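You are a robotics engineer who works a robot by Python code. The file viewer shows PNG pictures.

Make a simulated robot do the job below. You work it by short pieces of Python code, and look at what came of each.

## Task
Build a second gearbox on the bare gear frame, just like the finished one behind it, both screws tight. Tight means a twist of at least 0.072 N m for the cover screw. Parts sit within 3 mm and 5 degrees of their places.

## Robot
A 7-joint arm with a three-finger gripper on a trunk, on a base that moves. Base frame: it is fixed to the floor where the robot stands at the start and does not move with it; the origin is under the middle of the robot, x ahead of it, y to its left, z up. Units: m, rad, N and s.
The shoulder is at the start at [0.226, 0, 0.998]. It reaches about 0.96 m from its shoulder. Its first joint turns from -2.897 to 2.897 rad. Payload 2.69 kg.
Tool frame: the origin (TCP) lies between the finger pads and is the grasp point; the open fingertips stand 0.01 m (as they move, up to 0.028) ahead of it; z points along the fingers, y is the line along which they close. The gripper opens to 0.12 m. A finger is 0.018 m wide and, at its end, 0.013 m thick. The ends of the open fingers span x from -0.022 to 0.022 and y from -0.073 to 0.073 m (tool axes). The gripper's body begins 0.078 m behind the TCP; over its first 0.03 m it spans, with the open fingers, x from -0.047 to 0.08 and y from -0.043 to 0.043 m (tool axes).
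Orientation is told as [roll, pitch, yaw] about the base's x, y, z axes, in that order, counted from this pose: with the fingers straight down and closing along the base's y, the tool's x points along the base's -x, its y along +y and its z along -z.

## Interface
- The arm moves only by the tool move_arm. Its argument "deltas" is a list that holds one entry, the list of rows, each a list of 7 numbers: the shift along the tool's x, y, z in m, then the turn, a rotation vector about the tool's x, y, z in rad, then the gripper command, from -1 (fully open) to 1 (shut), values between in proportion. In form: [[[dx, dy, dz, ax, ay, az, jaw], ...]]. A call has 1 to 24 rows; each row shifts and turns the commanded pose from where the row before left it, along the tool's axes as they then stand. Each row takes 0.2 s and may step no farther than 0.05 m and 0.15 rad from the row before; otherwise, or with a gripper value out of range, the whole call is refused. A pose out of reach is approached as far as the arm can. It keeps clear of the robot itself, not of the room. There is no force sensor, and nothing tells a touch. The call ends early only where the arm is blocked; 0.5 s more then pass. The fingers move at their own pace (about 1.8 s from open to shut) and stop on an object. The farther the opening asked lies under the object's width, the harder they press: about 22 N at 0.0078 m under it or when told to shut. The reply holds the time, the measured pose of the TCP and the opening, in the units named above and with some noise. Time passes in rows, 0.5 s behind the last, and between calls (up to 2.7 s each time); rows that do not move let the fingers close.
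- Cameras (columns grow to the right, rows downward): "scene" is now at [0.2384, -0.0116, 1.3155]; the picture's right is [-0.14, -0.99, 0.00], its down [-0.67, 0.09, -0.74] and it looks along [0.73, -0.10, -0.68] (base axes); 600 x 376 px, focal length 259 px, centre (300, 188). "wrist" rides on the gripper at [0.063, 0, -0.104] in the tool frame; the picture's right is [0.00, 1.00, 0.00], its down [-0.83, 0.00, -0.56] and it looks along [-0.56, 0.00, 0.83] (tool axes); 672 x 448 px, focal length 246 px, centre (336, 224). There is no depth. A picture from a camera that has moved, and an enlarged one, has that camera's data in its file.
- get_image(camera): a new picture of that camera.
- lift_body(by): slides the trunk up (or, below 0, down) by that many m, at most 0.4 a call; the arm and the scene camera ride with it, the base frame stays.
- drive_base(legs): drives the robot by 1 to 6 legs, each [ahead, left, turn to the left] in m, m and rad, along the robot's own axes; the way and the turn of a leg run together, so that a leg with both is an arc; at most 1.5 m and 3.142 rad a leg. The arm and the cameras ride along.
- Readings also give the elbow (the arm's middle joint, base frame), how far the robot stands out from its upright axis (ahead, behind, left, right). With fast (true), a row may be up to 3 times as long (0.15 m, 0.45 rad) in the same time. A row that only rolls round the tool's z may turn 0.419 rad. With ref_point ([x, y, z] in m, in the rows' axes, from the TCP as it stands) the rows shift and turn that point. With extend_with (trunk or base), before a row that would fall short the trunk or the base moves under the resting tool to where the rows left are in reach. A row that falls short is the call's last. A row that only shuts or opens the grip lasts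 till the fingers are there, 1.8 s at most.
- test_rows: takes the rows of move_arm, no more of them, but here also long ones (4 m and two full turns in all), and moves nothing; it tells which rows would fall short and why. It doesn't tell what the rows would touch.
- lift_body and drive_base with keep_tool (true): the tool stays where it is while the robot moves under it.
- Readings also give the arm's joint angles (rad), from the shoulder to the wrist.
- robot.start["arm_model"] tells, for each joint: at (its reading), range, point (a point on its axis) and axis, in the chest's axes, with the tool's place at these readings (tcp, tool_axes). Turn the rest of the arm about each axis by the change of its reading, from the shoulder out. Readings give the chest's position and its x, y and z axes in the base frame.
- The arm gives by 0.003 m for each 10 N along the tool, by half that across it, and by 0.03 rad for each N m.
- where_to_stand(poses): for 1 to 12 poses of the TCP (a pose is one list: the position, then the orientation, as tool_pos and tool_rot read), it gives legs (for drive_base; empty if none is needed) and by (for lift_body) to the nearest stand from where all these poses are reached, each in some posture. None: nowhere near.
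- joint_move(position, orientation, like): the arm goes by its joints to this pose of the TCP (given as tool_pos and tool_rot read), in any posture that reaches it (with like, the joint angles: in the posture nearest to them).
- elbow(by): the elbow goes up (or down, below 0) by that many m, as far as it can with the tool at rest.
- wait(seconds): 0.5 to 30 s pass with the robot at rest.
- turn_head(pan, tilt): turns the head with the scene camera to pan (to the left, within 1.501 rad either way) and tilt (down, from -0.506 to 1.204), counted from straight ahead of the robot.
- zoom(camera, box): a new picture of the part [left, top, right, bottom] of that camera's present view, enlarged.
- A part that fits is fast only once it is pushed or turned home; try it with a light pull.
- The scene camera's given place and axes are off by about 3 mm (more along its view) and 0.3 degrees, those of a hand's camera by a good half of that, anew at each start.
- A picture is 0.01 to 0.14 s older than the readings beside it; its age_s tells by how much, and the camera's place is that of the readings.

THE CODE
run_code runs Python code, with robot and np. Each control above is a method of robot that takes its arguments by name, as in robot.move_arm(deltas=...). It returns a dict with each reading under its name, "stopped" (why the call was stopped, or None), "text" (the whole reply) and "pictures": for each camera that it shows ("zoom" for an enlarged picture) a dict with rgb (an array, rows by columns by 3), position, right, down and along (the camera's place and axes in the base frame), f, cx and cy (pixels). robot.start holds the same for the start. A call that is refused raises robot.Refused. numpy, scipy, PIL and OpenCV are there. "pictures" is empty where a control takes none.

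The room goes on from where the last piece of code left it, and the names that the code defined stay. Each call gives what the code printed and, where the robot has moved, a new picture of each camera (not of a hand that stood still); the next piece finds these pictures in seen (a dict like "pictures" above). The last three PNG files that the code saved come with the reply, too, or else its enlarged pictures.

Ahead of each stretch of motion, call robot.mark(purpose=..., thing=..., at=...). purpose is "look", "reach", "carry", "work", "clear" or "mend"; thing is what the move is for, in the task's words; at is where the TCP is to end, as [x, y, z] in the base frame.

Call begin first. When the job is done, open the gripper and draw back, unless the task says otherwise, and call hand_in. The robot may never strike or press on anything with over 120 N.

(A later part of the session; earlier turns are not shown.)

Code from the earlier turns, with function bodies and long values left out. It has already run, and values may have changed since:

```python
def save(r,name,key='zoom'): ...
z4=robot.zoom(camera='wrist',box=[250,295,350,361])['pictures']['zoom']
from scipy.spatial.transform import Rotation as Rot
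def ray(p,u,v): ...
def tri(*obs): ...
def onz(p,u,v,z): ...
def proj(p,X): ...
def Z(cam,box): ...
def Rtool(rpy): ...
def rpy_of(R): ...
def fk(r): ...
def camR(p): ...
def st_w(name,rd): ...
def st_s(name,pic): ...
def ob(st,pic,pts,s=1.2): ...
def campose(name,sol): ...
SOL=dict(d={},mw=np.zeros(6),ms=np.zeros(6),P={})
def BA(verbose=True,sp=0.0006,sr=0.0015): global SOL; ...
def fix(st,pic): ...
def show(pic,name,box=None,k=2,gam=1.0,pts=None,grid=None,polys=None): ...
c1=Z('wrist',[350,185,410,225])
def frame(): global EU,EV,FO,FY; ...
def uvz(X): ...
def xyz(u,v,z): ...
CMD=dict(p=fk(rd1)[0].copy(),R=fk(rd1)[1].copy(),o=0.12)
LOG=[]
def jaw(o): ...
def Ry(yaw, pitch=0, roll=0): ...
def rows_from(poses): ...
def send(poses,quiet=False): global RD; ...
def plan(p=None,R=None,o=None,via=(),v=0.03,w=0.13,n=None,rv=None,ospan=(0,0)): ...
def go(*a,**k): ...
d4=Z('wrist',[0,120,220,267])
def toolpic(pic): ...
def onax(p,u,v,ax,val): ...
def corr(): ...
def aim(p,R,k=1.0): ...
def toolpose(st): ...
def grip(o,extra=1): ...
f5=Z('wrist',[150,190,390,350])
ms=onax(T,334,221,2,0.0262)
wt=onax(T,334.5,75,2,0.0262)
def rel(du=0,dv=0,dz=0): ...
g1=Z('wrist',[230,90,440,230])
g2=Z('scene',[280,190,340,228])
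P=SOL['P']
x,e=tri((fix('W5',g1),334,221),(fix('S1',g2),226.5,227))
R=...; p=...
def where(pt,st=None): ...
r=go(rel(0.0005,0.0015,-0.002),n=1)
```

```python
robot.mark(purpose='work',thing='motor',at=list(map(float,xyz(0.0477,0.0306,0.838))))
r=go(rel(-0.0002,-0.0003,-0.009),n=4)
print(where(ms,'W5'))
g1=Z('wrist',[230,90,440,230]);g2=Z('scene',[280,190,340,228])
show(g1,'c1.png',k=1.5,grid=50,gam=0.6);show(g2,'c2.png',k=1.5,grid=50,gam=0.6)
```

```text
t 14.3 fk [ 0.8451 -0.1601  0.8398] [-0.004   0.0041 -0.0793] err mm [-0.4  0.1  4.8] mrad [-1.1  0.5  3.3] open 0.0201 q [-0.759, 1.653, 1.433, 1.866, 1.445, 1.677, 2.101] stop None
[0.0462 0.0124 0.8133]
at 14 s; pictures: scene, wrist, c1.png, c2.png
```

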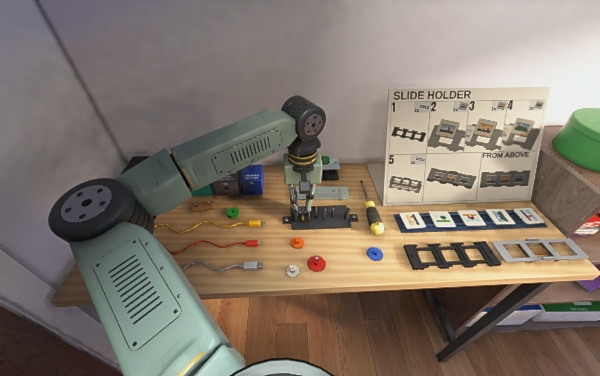

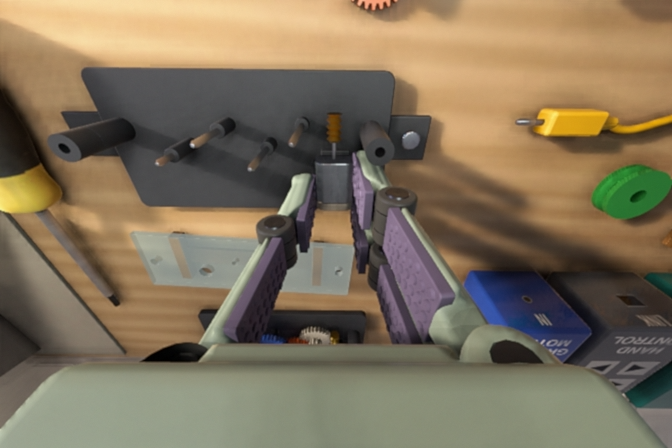

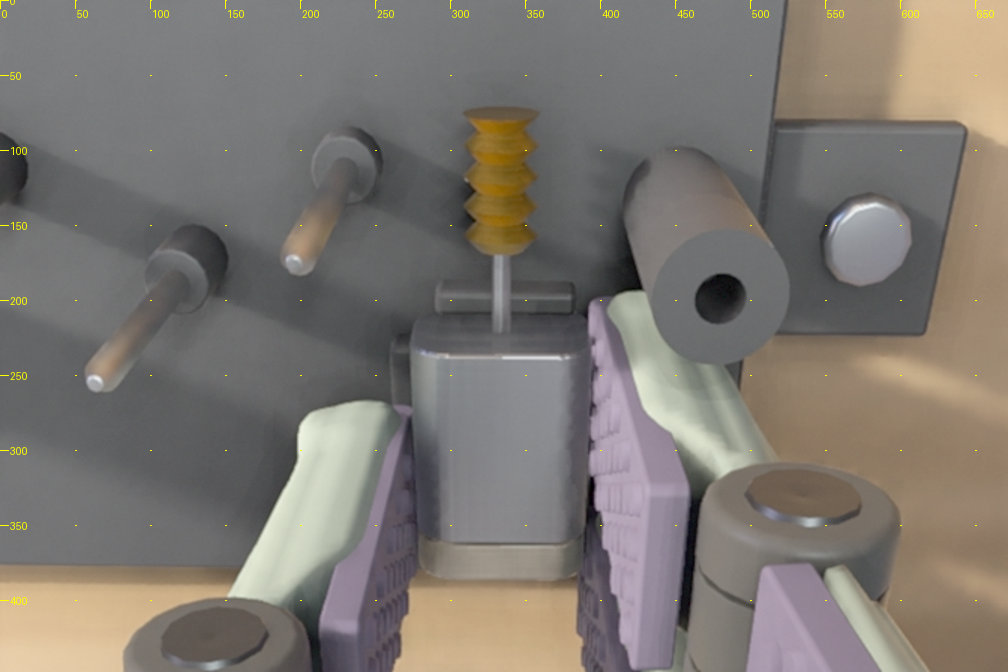

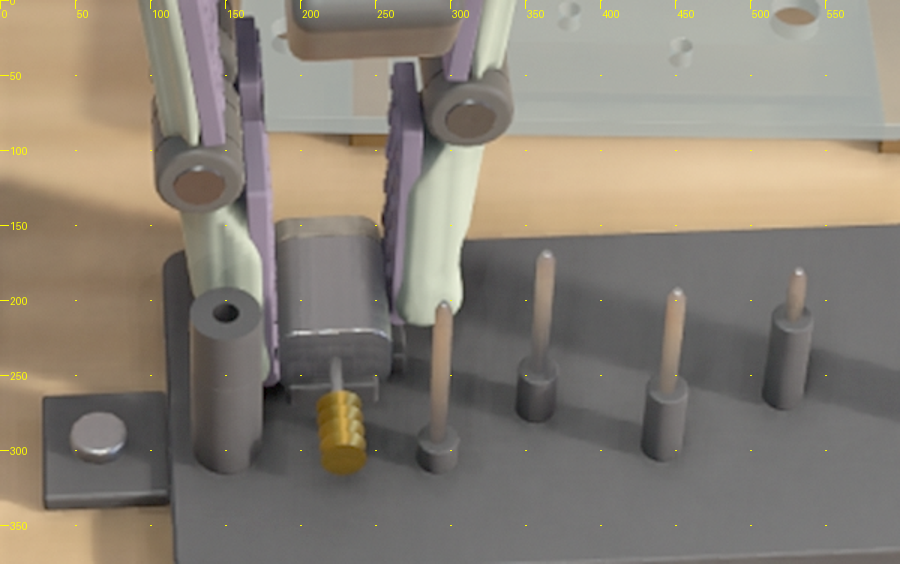

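```python
st_w('W6',RD)
ob('W6',g1,dict(pin1=(195.5,176),pin2=(64,255),postL=(480.5,199),boltL=(578.5,160),fwL=(383,201),fwR=(291,200),col1=(229,112),col2=(120,181)))
BA(verbose=False);frame();P=SOL['P'];print(SOL['d']['W6'],where(ms,'W6'))
def fpic(pic):
    q=dict(pic);M=np.array([EU,EV,[0,0,1]]);q.update(position=uvz(np.array(pic['position'])),right=M@pic['right'],down=M@pic['down'],along=M@pic['along']);return q
G1=fpic(fix('W6',g1));G2=fpic(fix('S1',g2))
print('post top',onax(G1,435,200,2,.8406),onax(G1,526,198,2,.8406))
print('post base',onax(G2,152,315,1,-0.0058))
print('collar base',onax(G2,292,314,1,-0.004-0.0035),onax(G1,207,112,2,.811),onax(G1,252,112,2,.811))
# plate back edge from two views
for z in (0.804,0.805,0.806,0.807):
    print(z,onax(G1,100,376,2,z),onax(G2,400,156,2,z),onax(fpic(fix('W1',c1)),100,426,2,z))
```

```text
rms 0.5169531746651232 mw [ 0.0011 -0.0003  0.0002 -0.0031  0.0024  0.0001] ms [ 0.0023 -0.0002 -0.0013 -0.0015  0.0044 -0.0025]
[ 0.0003  0.0002 -0.0003 -0.0005 -0.0007  0.0002] [0.0467 0.0125 0.8133]
post top [0.0601 0.0004 0.8406] [0.072  0.     0.8406]
post base [ 0.0664 -0.0058  0.8067]
collar base [ 0.0305 -0.0075  0.8068] [ 0.0264 -0.004   0.811 ] [ 0.0336 -0.0041  0.811 ]
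0.804 [-0.0008  0.0486  0.804 ] [-0.0042  0.0491  0.804 ] [0.0242 0.0485 0.804 ]
0.805 [-0.0005  0.048   0.805 ] [-0.004   0.0481  0.805 ] [0.0241 0.0478 0.805 ]
0.806 [-0.0001  0.0474  0.806 ] [-0.0038  0.0472  0.806 ] [0.0239 0.0472 0.806 ]
0.807 [0.0002 0.0469 0.807 ] [-0.0037  0.0463  0.807 ] [0.0237 0.0465 0.807 ]
at 14 s; pictures: none, as the robot has not moved
```

```python
r=go(rel(-0.0005,0,0.006),n=2)
print(where(ms,'W6'))
```

```text
t 15.0 fk [ 0.8455 -0.1601  0.8403] [-0.0039  0.0096 -0.082 ] err mm [ 0.   0.6 -0.7] mrad [-0.6  5.9  0.6] open 0.0201 q [-0.757, 1.656, 1.431, 1.862, 1.438, 1.681, 2.105] stop None
[0.0468 0.0127 0.8139]
at 15 s; pictures: scene, wrist
```

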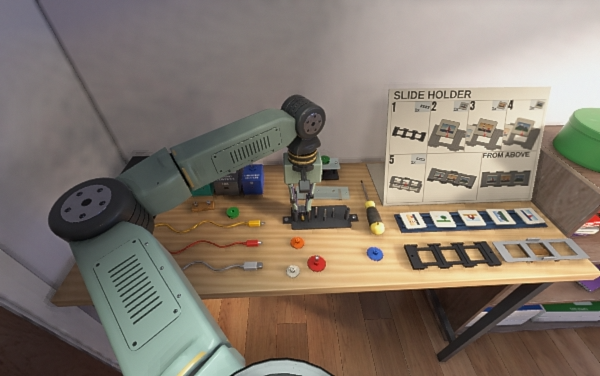

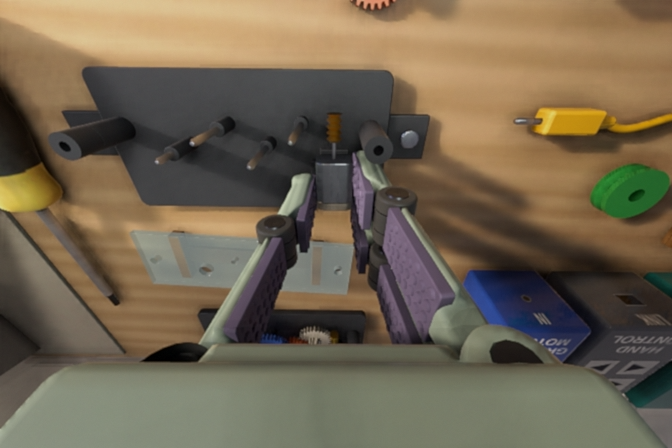

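```python
r=go(rel(0,0,0.0013),n=1)
print(where(ms,'W6'))
```

```text
t 15.5 fk [ 0.8456 -0.1602  0.8419] [-0.0041  0.0089 -0.0816] err mm [ 0.1  0.5 -0.4] mrad [-0.8  5.2  1. ] open 0.0201 q [-0.757, 1.658, 1.429, 1.861, 1.436, 1.682, 2.105] stop None
[0.0466 0.0129 0.8156]
at 16 s; pictures: scene, wrist
```

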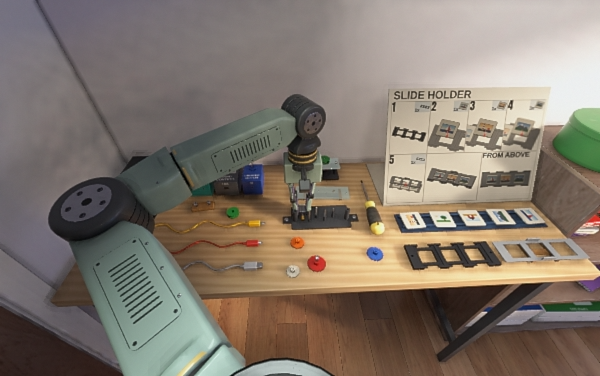

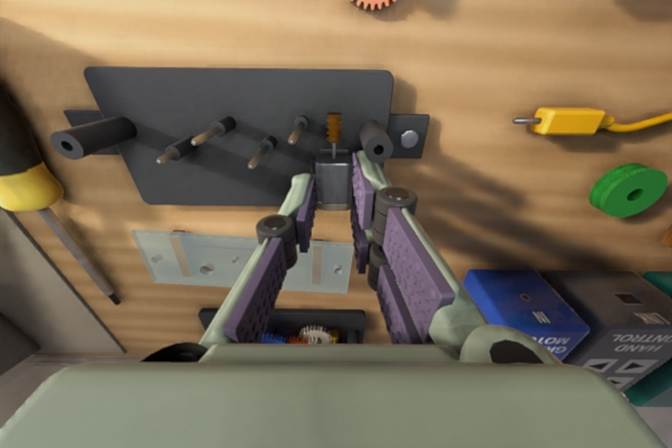

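```python
x,e=tri((fix('W2',d4),210,283),(fix('W4',f5),516,315),(fix('W0',z4),502,232));print('model worm tip',uvz(x),e)
print(where(wt,'W6'))
g3=Z('wrist',[250,295,370,350]);show(g3,'c1.png',k=1.5,grid=50,gam=0.6)
show(d4,'c2.png',box=[60,150,360,380],k=3,grid=20,gam=0.6)
show(f5,'c3.png',box=[400,270,620,440],k=4,grid=20,gam=0.6)
```

```text
model worm tip [0.0476 0.1735 0.8142] [0.0004 0.0004 0.0006]
[ 0.0467 -0.0099  0.8157]
at 16 s; pictures: c1.png, c2.png, c3.png
```

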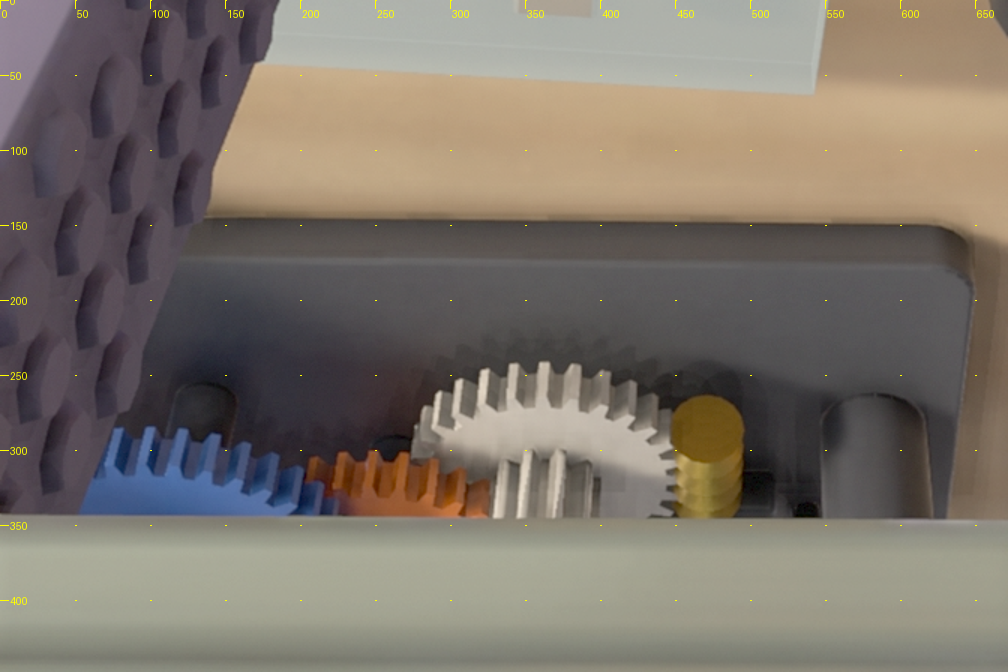

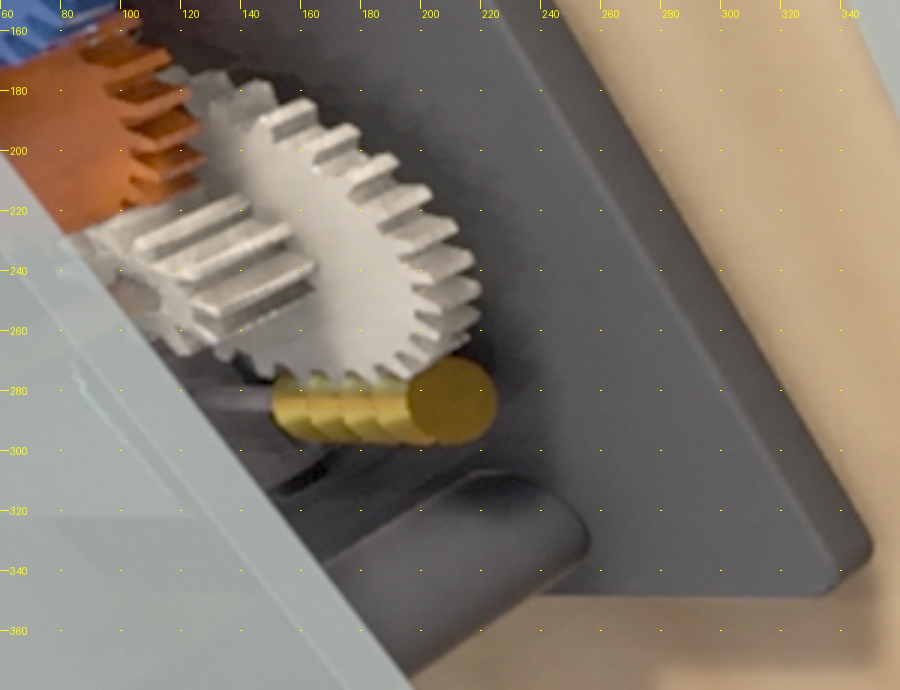

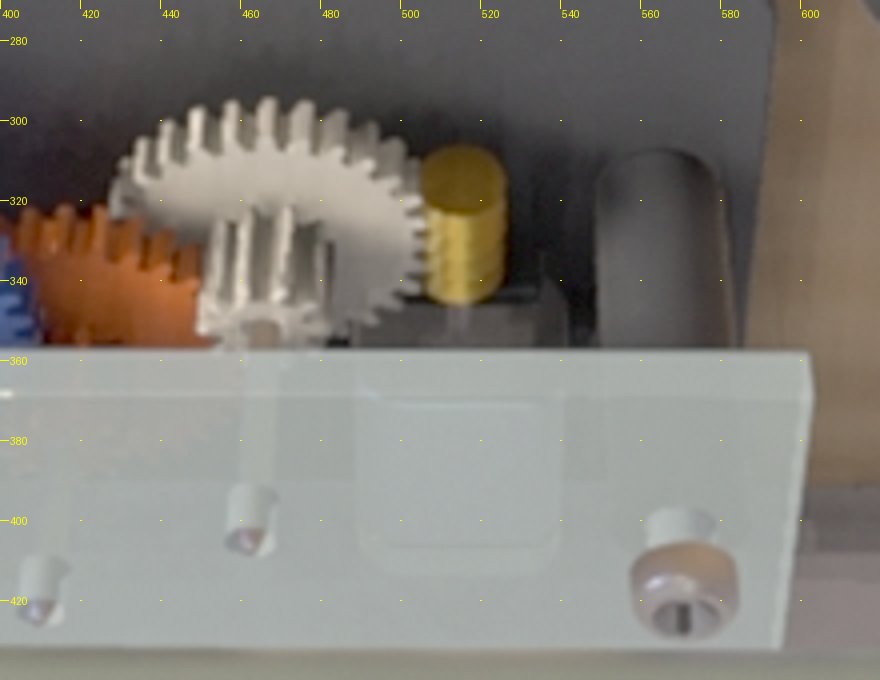

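```python
r=go(rel(0.0003,-0.0003,-0.009),n=3)
print(where(ms,'W6'))
P=SOL['P'];print([ (k,P[k]) for k in ('white','orange','blue','redtop')])
```

```text
t 16.4 fk [ 0.8454 -0.1593  0.8386] [ 0.0004 -0.     -0.0806] err mm [0.2 1.1 5.3] mrad [ 2.9 -4.1  2. ] open 0.0201 q [-0.759, 1.655, 1.435, 1.869, 1.449, 1.676, 2.1] stop None
[0.0477 0.0128 0.8121]
[('white', array([ 0.676 , -0.1163,  0.8138])), ('orange', array([ 0.7489, -0.1361,  0.814 ])), ('blue', array([ 0.6948, -0.3079,  0.8126])), ('redtop', array([ 0.6887, -0.1707,  0.8294]))]
at 16 s; pictures: scene, wrist
```

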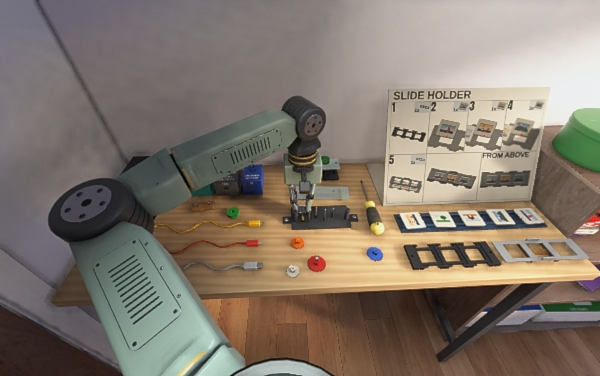

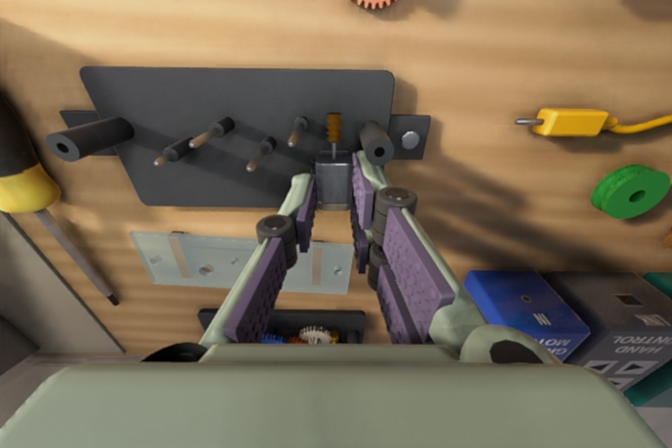

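```python
g4=Z('wrist',[230,90,440,230]);show(g4,'c1.png',k=1.5,grid=50,gam=0.6)
robot.mark(purpose='clear',thing='motor',at=list(map(float,rel(0,0,0.05))))
p1=rel(0,0,0.005)
send([(p1,CMD['R'],0.008),(p1,CMD['R'],0.028)],quiet=True)
yawW=FY+np.radians(75)
tp=np.array([0.676,-0.1163,0.86])
robot.mark(purpose='reach',thing='white gear',at=list(map(float,tp)))
ps=plan(rel(0,0,0.045),v=0.02)
send(ps,quiet=True)
r=go(tp,Ry(yawW),0.028,via=[CMD['p']+[-0.01,0,0.02],tp+[0.01,0,0.03]])
st_w('W7',r)
h1=Z('wrist',[260,110,410,210]);h2=Z('scene',[280,190,340,228])
show(h1,'c2.png',k=1.5,grid=50);show(h2,'c3.png',k=1.5,grid=50,gam=0.6)
```

```text
t 21.1 fk [ 0.6757 -0.1157  0.859 ] [-0.0028 -0.0034  1.2294] err mm [-0.3  0.6 -1. ] mrad [ 2.3 -3.8  3. ] open 0.0277 q [-1.14, 1.864, 1.346, 2.431, 1.216, 1.492, 0.602] stop None
at 21 s; pictures: scene, wrist, c1.png, c2.png, c3.png
```

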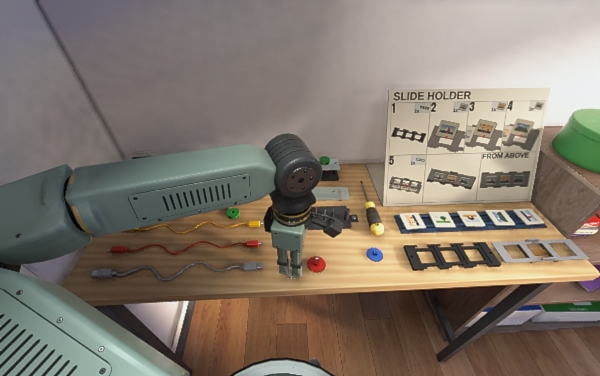

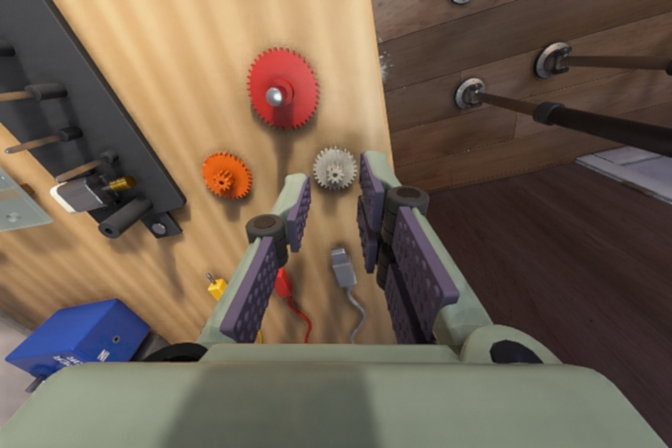

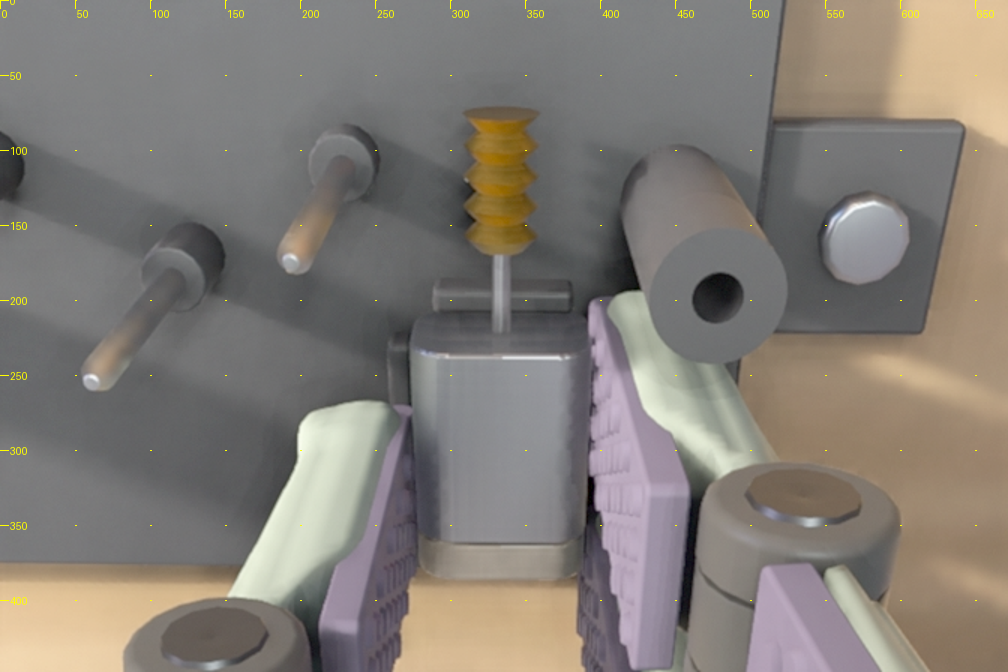

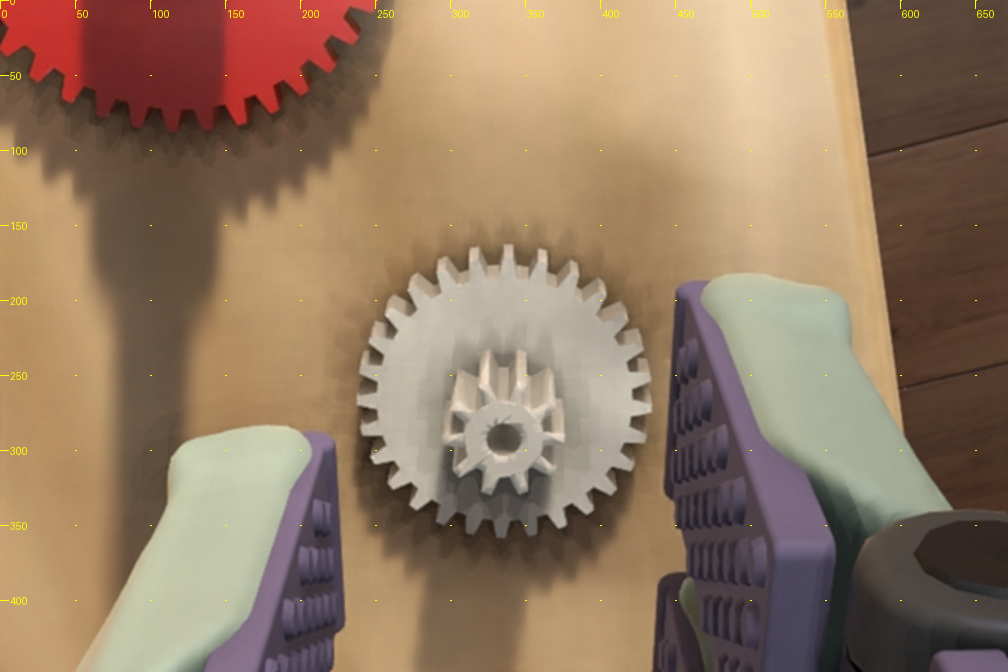

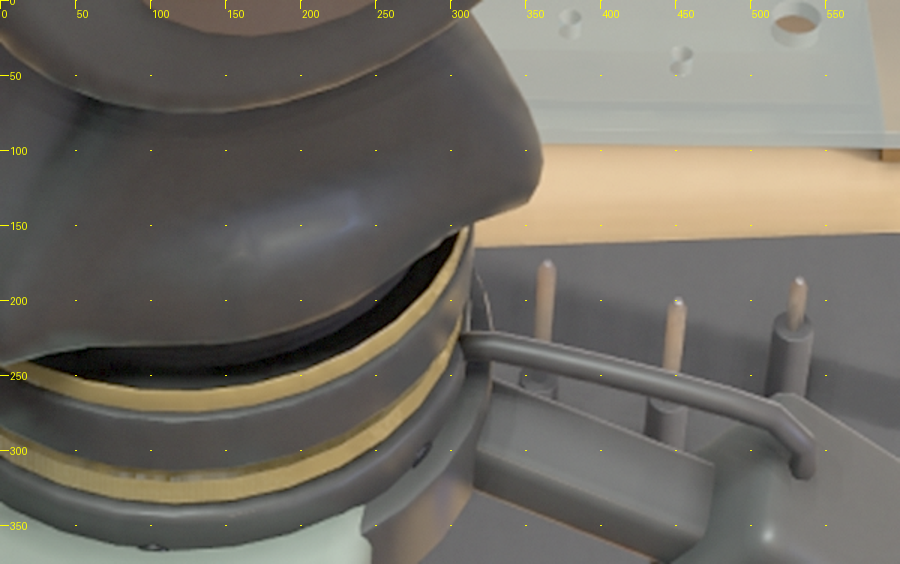

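```python
h3=Z('wrist',[180,35,435,205]);h4=Z('wrist',[0,75,240,235])
show(h3,'c1.png',k=1.5,grid=50);show(h4,'c2.png',k=1.5,grid=50,gam=0.6)
```

```text
at 21 s; pictures: c1.png, c2.png
```

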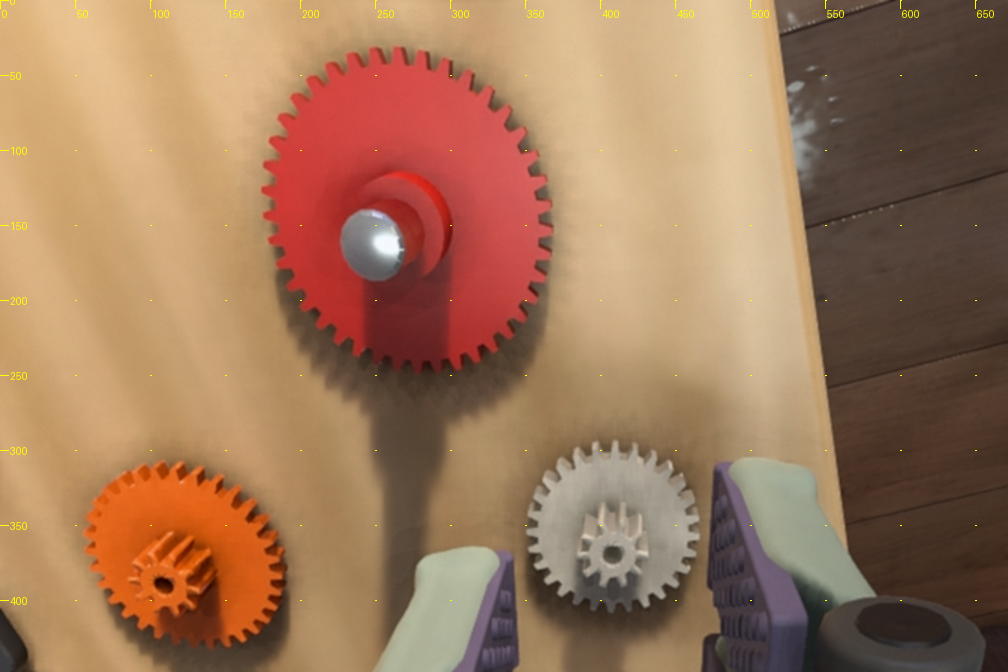

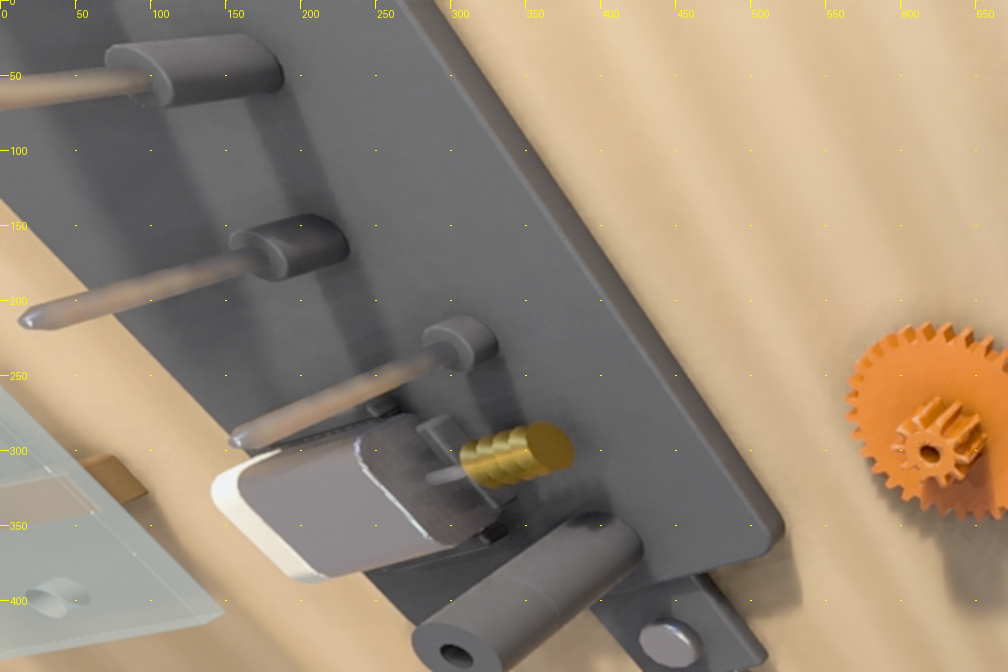

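```python
ob('W7',h1,dict(white=(336,291.5)))
ob('W7',h3,dict(orange=(108.5,389.5),redtop=(247,164)))
ob('W7',h4,dict(pin2=(16,215),pin1=(156,295),postL=(304,437.5),orange=(619.5,301.5),col1=(298,231),col2=(171,169),col3=(92,51),boltL=(445,428)),s=1.8)
BA(verbose=False);frame();P=SOL['P'];print(SOL['d']['W7'])
print([ (k,P[k]) for k in ('white','orange','blue','redtop')])
H1=fix('W7',h1);c=P['white']
def zoncyl(pic,u,v,c,r,near=True):
    o,d=ray(pic,u,v);a=d[:2]@d[:2];b=2*d[:2]@(o[:2]-c[:2]);k=(o[:2]-c[:2])@(o[:2]-c[:2])-r*r
    t=(-b+(-1 if near else 1)*np.sqrt(max(b*b-4*a*k,0)))/(2*a);return o+t*d
print('pinion dia',np.linalg.norm(onz(H1,295,292,c[2])-onz(H1,377,291,c[2])))
for z in (0.804,0.805,0.806):
    a,b=onz(H1,238,268,z),onz(H1,434,272,z);f_,g_=onz(H1,338,178,z),onz(H1,334,358,z);print(z,np.linalg.norm(a-b),np.linalg.norm(f_-g_),(f_+g_)/2-c)
print('tooth bottom',zoncyl(H1,338,163,c,0.016))
T=toolpic(h1)
for (u,v),x in [((222,291),.009),((229,418),-.009),((452,190),.022),((444,328),.004)]: print(onax(T,u,v,0,x))
```

```text
rms 0.5284999731028132 mw [ 0.0014 -0.0002  0.0002 -0.0036  0.0017 -0.0006] ms [ 0.0021  0.0002 -0.0016 -0.0011  0.0047 -0.0033]
  bad W6 col2 [-1.1277  2.5569]
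[ 0.0002 -0.0002  0.0011  0.0005 -0.0004 -0.0006]
[('white', array([ 0.676 , -0.1163,  0.8133])), ('orange', array([ 0.7488, -0.1361,  0.8138])), ('blue', array([ 0.6947, -0.308 ,  0.8126])), ('redtop', array([ 0.6885, -0.1707,  0.8292]))]
pinion dia 0.01188028174451027
0.804 0.029812199956489743 0.02884283767490061 [ 0.0004  0.0008 -0.0093]
0.805 0.02962512227016675 0.02866184293626725 [ 0.0003  0.0004 -0.0083]
0.806 0.029438044583843748 0.028480848197633878 [ 0.0001  0.     -0.0073]
tooth bottom [ 0.6705 -0.1314  0.8049]
[ 0.009  -0.0144  0.0265]
[-0.009  -0.0144  0.0262]
[0.022  0.0136 0.0262]
[0.004  0.0137 0.0267]
at 21 s; pictures: none, as the robot has not moved
```

```python
def tgt(X,R,pt,st):  # commanded TCP that brings tool point pt to X, by the last fitted station
    return np.array(X)-R@np.array(pt)-SOL['d'][st][:3]
RW=Ry(yawW)
tp=tgt([*P['white'][:2],0.8073],RW,[0,0.0005,0.0272],'W7')
robot.mark(purpose='reach',thing='white gear',at=list(map(float,tp)))
r=go(tp,RW,0.024,v=0.012)
st_w('W8',r)
i1=Z('wrist',[276,135,396,215]);show(i1,'c1.png',k=1.5,grid=50)
p,R=fk(r);print(R.T@(P['white']-p-SOL['d']['W7'][:3]))
```

```text
t 22.1 fk [ 0.6766 -0.116   0.833 ] [-0.004  -0.0042  1.2296] err mm [ 0.4  0.3 -0.4] mrad [ 2.6 -5.2  3.1] open 0.0238 q [-1.127, 1.841, 1.424, 2.45, 1.292, 1.456, 0.585] stop None
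[0.0005 0.0008 0.0208]
at 22 s; pictures: scene, wrist, c1.png
```

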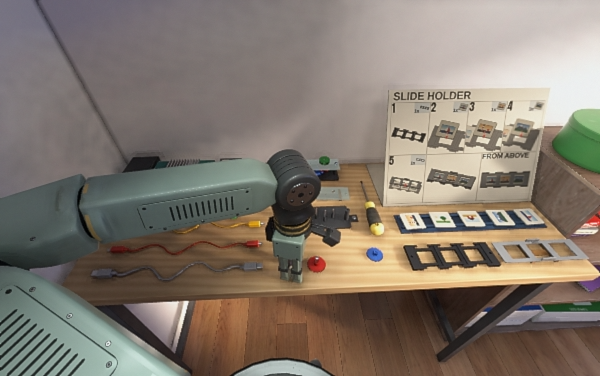

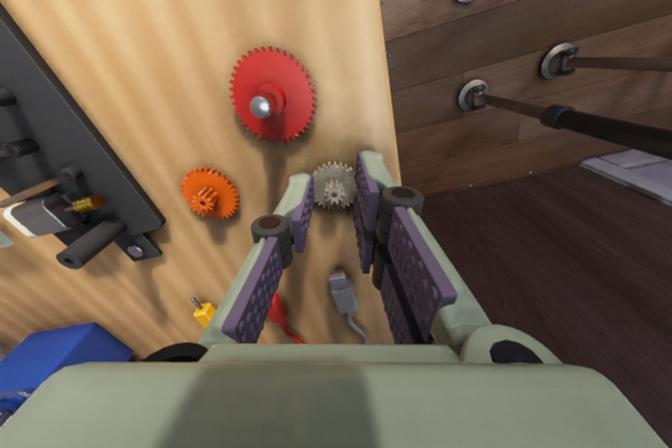

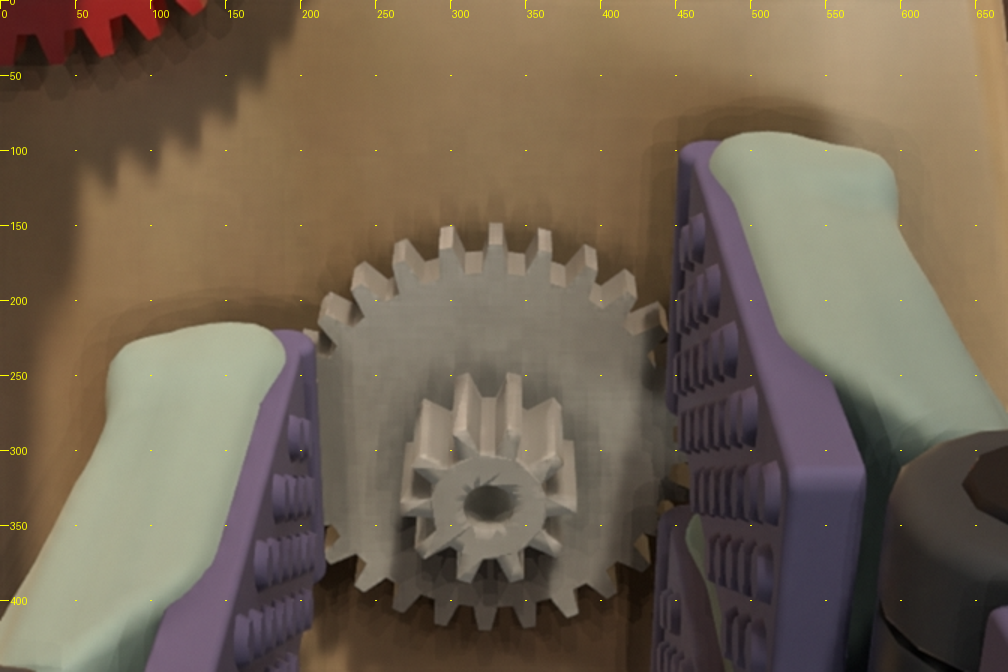

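```python
ob('W8',i1,dict(white=(325.5,335.5)))
r=grip(0.001)
i2=Z('wrist',[276,135,396,215]);show(i2,'c1.png',k=1.5,grid=50)
```

```text
t 23.1 fk [ 0.6759 -0.1161  0.8328] [-0.0036 -0.0045  1.2277] err mm [-0.4  0.2 -0.6] mrad [ 3.1 -4.9  1.2] open 0.006 q [-1.127, 1.841, 1.424, 2.452, 1.292, 1.456, 0.585] stop None
at 23 s; pictures: scene, wrist, c1.png
```

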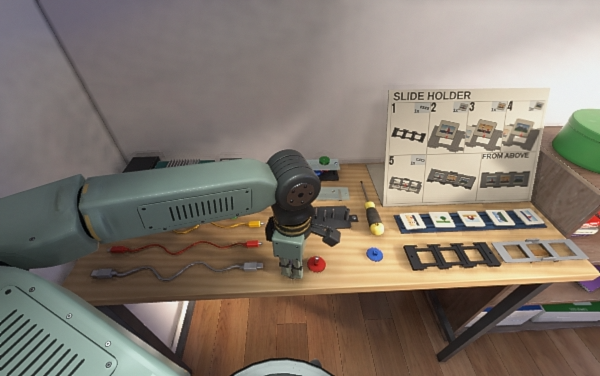

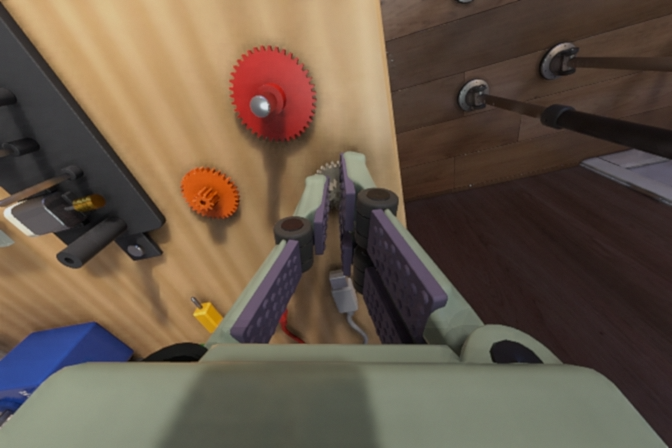

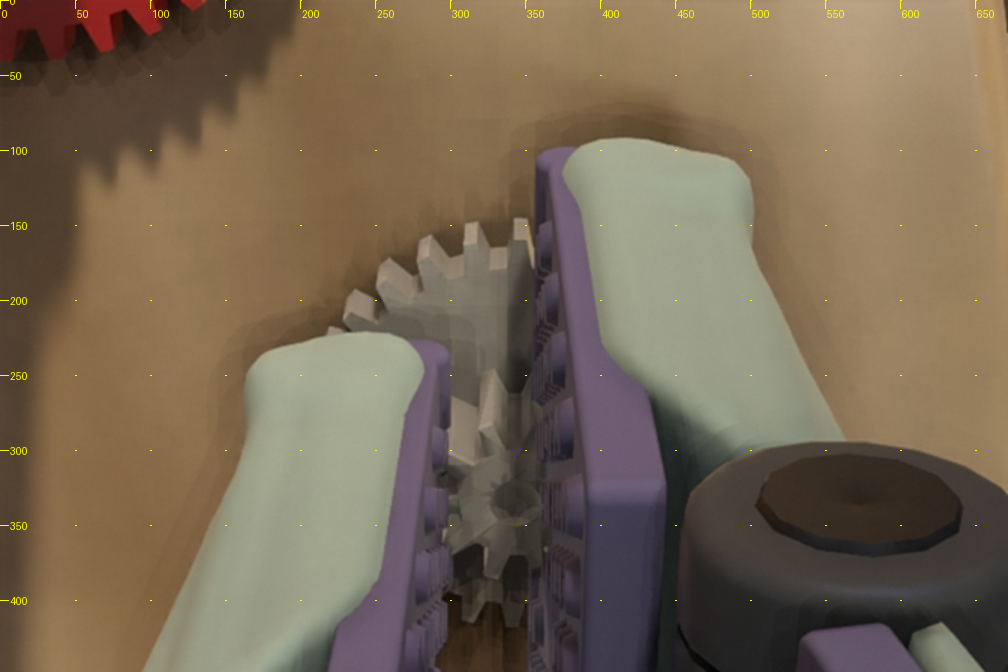

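```python
BA(verbose=False);frame();P=SOL['P']
p,R=toolpose('W8');zt=(R.T@(P['white']-p))[2];print(zt)
hole=onax(toolpic(i2),344,335,2,zt);bot=hole+[0,0,0.012];print(hole)
tp=tgt(P['pin1']+[0,0,0.004],RW,bot,'W6')
robot.mark(purpose='carry',thing='white gear',at=list(map(float,tp)))
r=go(tp,RW,via=[CMD['p']+[0,0,0.04],CMD['p']+[0.02,-0.01,0.07],tp+[-0.01,0,0.022]],v=0.025)
st_w('W9',r)
j1=Z('wrist',[276,135,396,215]);j2=Z('wrist',[190,20,430,180]);j3=Z('scene',[280,185,350,229])
show(j1,'c1.png',k=1.5,grid=50);show(j2,'c2.png',k=1.5,grid=50,gam=0.6);show(j3,'c3.png',k=1.5,grid=50,gam=0.6)
```

```text
rms 0.5270045378520409 mw [ 0.0013 -0.0001  0.0002 -0.0037  0.0016 -0.0003] ms [ 0.0019  0.0001 -0.0014 -0.0011  0.0048 -0.003 ]
  bad W6 col2 [-1.1341  2.5519]
0.019450923311369238
[0.0001 0.0014 0.0195]
t 26.3 fk [ 0.8096 -0.173   0.8804] [-0.0034 -0.0053  1.2284] err mm [-0.6  1.7 -0.9] mrad [ 3.8 -5.   2. ] open 0.006 q [-0.798, 1.89, 1.47, 1.962, 1.244, 1.541, 0.738] stop None
at 26 s; pictures: scene, wrist, c1.png, c2.png, c3.png
```

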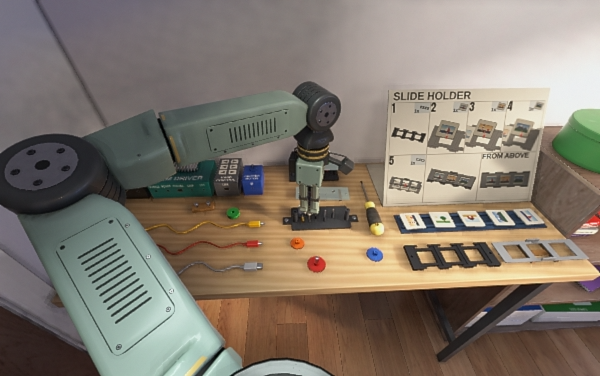

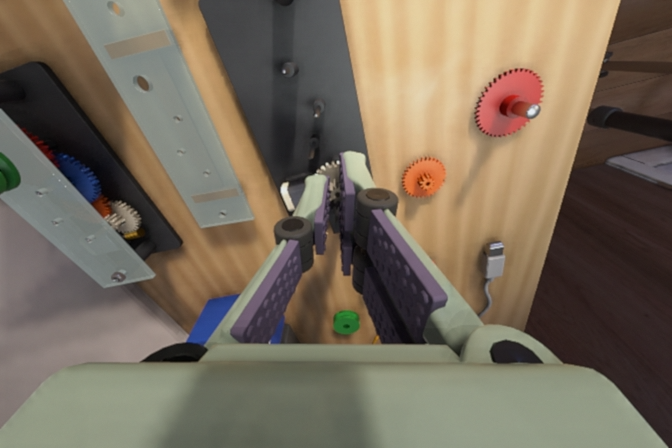

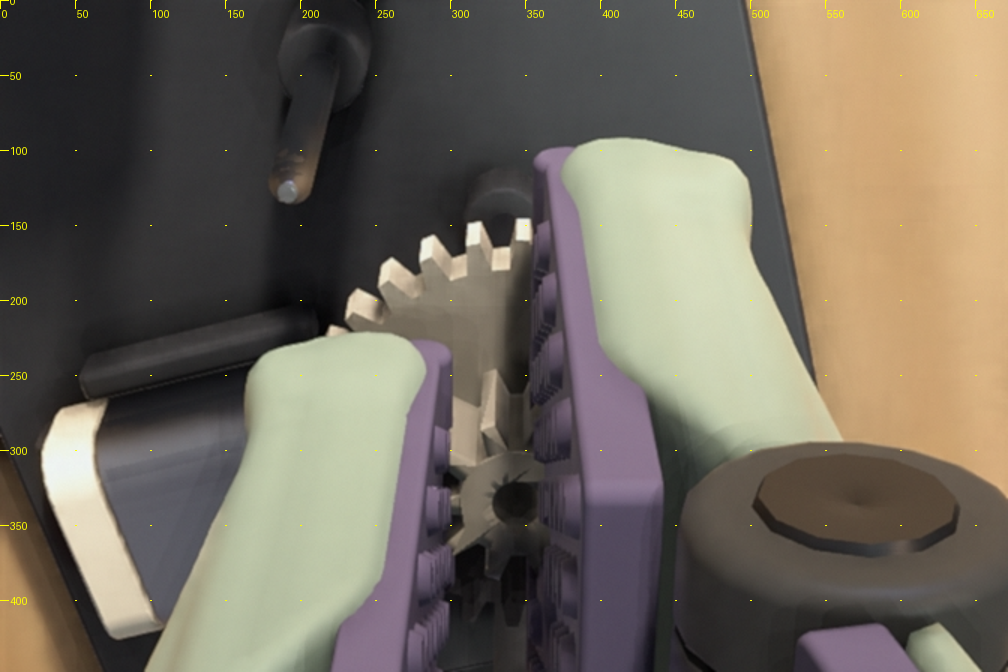

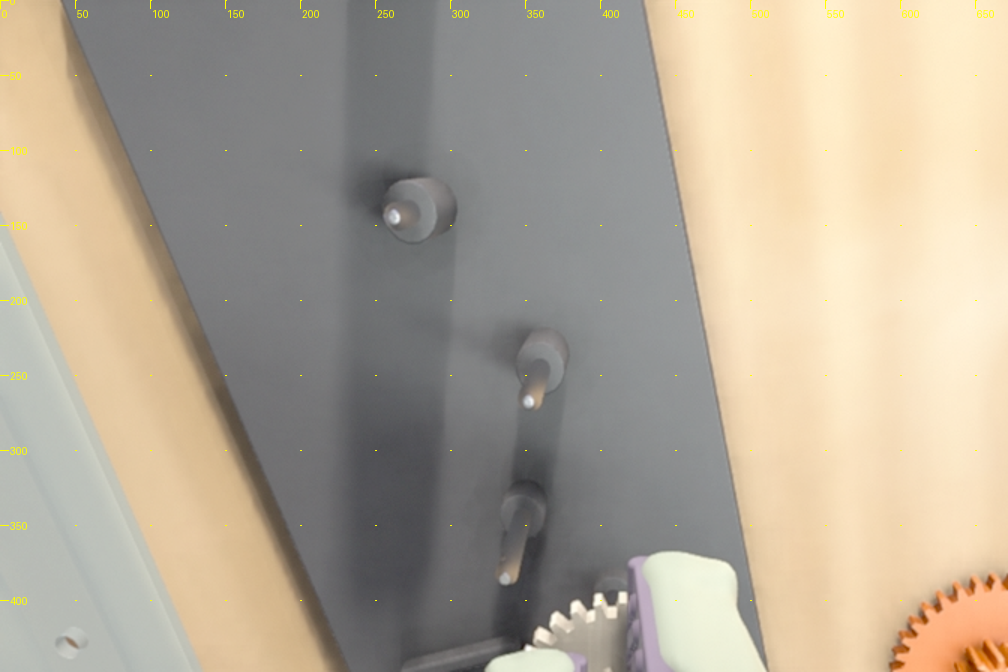

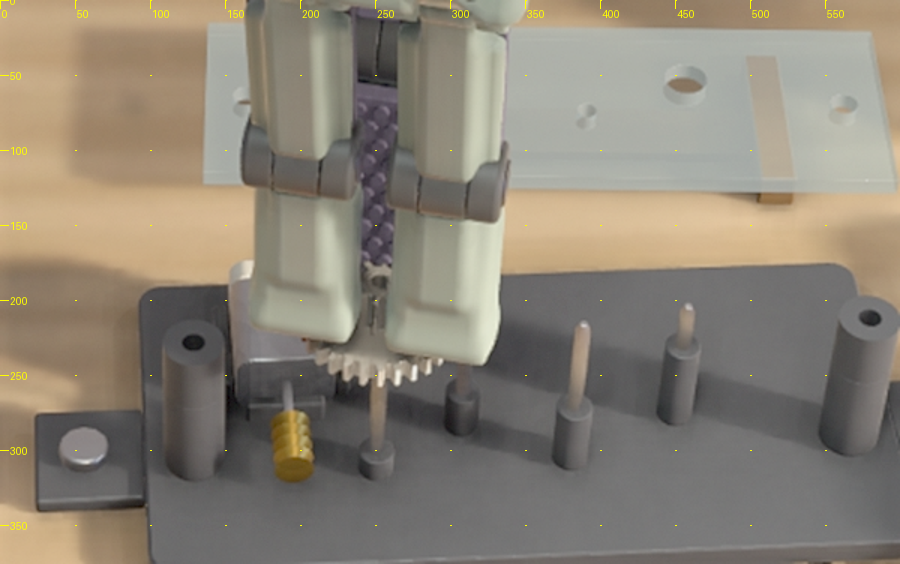

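```python
st_s('S9',j3)
ob('S9',j3,dict(postL=(129,228),postR=(579.5,211.5),pin3=(389,216),pin4=(459,204),boltL=(55.5,297.5),col1=(251,301),col3=(383,270.5),col4=(454.5,230),chB=(457,53.5),chR=(562,71),h9=(252.5,187.5)))
ob('W9',j1,dict(pin2=(191.5,127),h9=(343,335)))
ob('W9',j2,dict(pin4=(262.5,144.5),pin3=(352.5,267.5),pin2=(336.5,386),col4=(276.5,141),col3=(360,245),col2=(348,343)))
j4=Z('wrist',[390,50,560,210]);show(j4,'c1.png',k=1.5,grid=50)
BA(verbose=False);frame();P=SOL['P'];print(SOL['d']['W9'])
p,R=toolpose('W9');print('hole tool',R.T@(P['h9']-p),'hole',uvz(P['h9']),'pin',uvz(P['pin1']),'bot',uvz(p+R@bot))
```

```text
rms 0.5259205087692039 mw [ 0.0014 -0.0001  0.0002 -0.0036  0.0017 -0.0006] ms [ 0.0016  0.0002 -0.0016 -0.0012  0.0051 -0.0032]
  bad W6 col2 [-1.1124  2.7531]
[ 0.0001 -0.0004  0.0002 -0.0002 -0.0001  0.0005]
hole tool [0.0001 0.0013 0.0197] hole [ 0.0311 -0.0046  0.8608] pin [ 0.03   -0.0039  0.8454] bot [ 0.0311 -0.0047  0.8491]
at 26 s; pictures: c1.png
```

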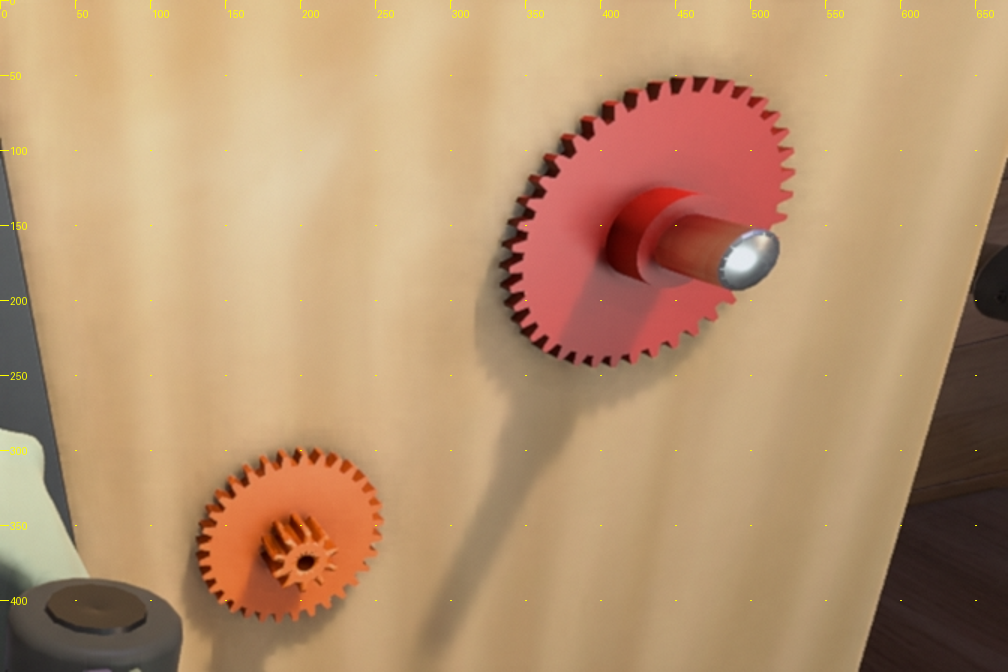

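```python
ob('W9',j4,dict(orange=(204,375)))
def step(pt,T,st,n=None,v=0.012,k=1.0,R=None):
    w=where(pt,st);d=np.array(T)-w
    r=go(rel(k*d[0],k*d[1],d[2]),R,n=n,v=v)
    w=where(pt,st);print('   at',w,'off mm',((w-T)*1000).round(1));return w
pin=uvz(P['pin1'])
w=step(bot,pin+[0,0,0.001],'W9',n=1)
if np.linalg.norm((w-pin)[:2])<0.0007:
    w=step(bot,pin+[0,0,-0.005],'W9',n=2,k=0.7)
```

```text
t 26.9 fk [ 0.8112 -0.1746  0.8777] [-0.0023 -0.0047  1.2292] err mm [ 0.3  1.3 -0.8] mrad [ 3.7 -3.8  2.7] open 0.006 q [-0.791, 1.887, 1.477, 1.957, 1.248, 1.538, 0.737] stop None
   at [ 0.0296 -0.003   0.8465] off mm [-0.4  0.9  0.1]
at 27 s; pictures: scene, wrist
```

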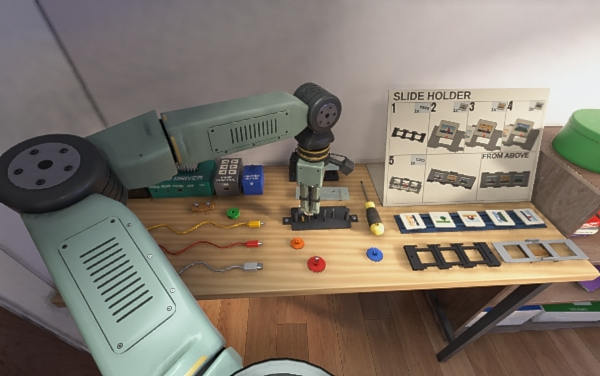

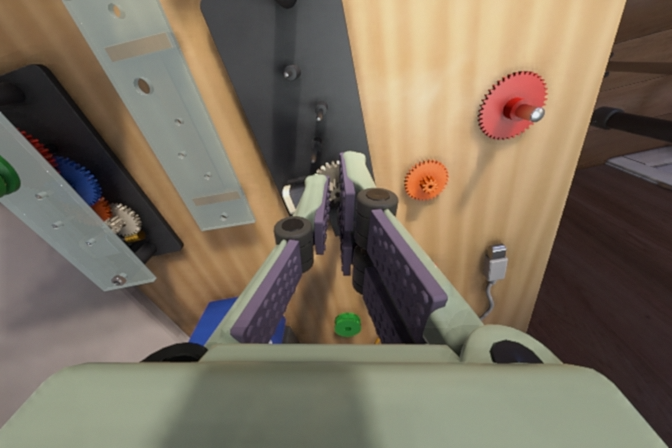

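```python
w=step(bot,pin+[0,0,-0.005],'W9',n=3,k=0.6)
j1=Z('wrist',[276,135,396,215]);j3=Z('scene',[290,195,330,220])
show(j1,'c1.png',k=1.2,grid=50);show(j3,'c2.png',k=1.2,grid=50,gam=0.6)
```

```text
t 27.8 fk [ 0.8109 -0.1747  0.8725] [-0.0031 -0.0044  1.2296] err mm [0.6 0.9 0.1] mrad [ 3.1 -4.4  3.1] open 0.006 q [-0.791, 1.88, 1.485, 1.963, 1.258, 1.531, 0.733] stop None
   at [ 0.0295 -0.0033  0.8413] off mm [-0.5  0.7  0.9]
at 28 s; pictures: scene, wrist, c1.png, c2.png
```

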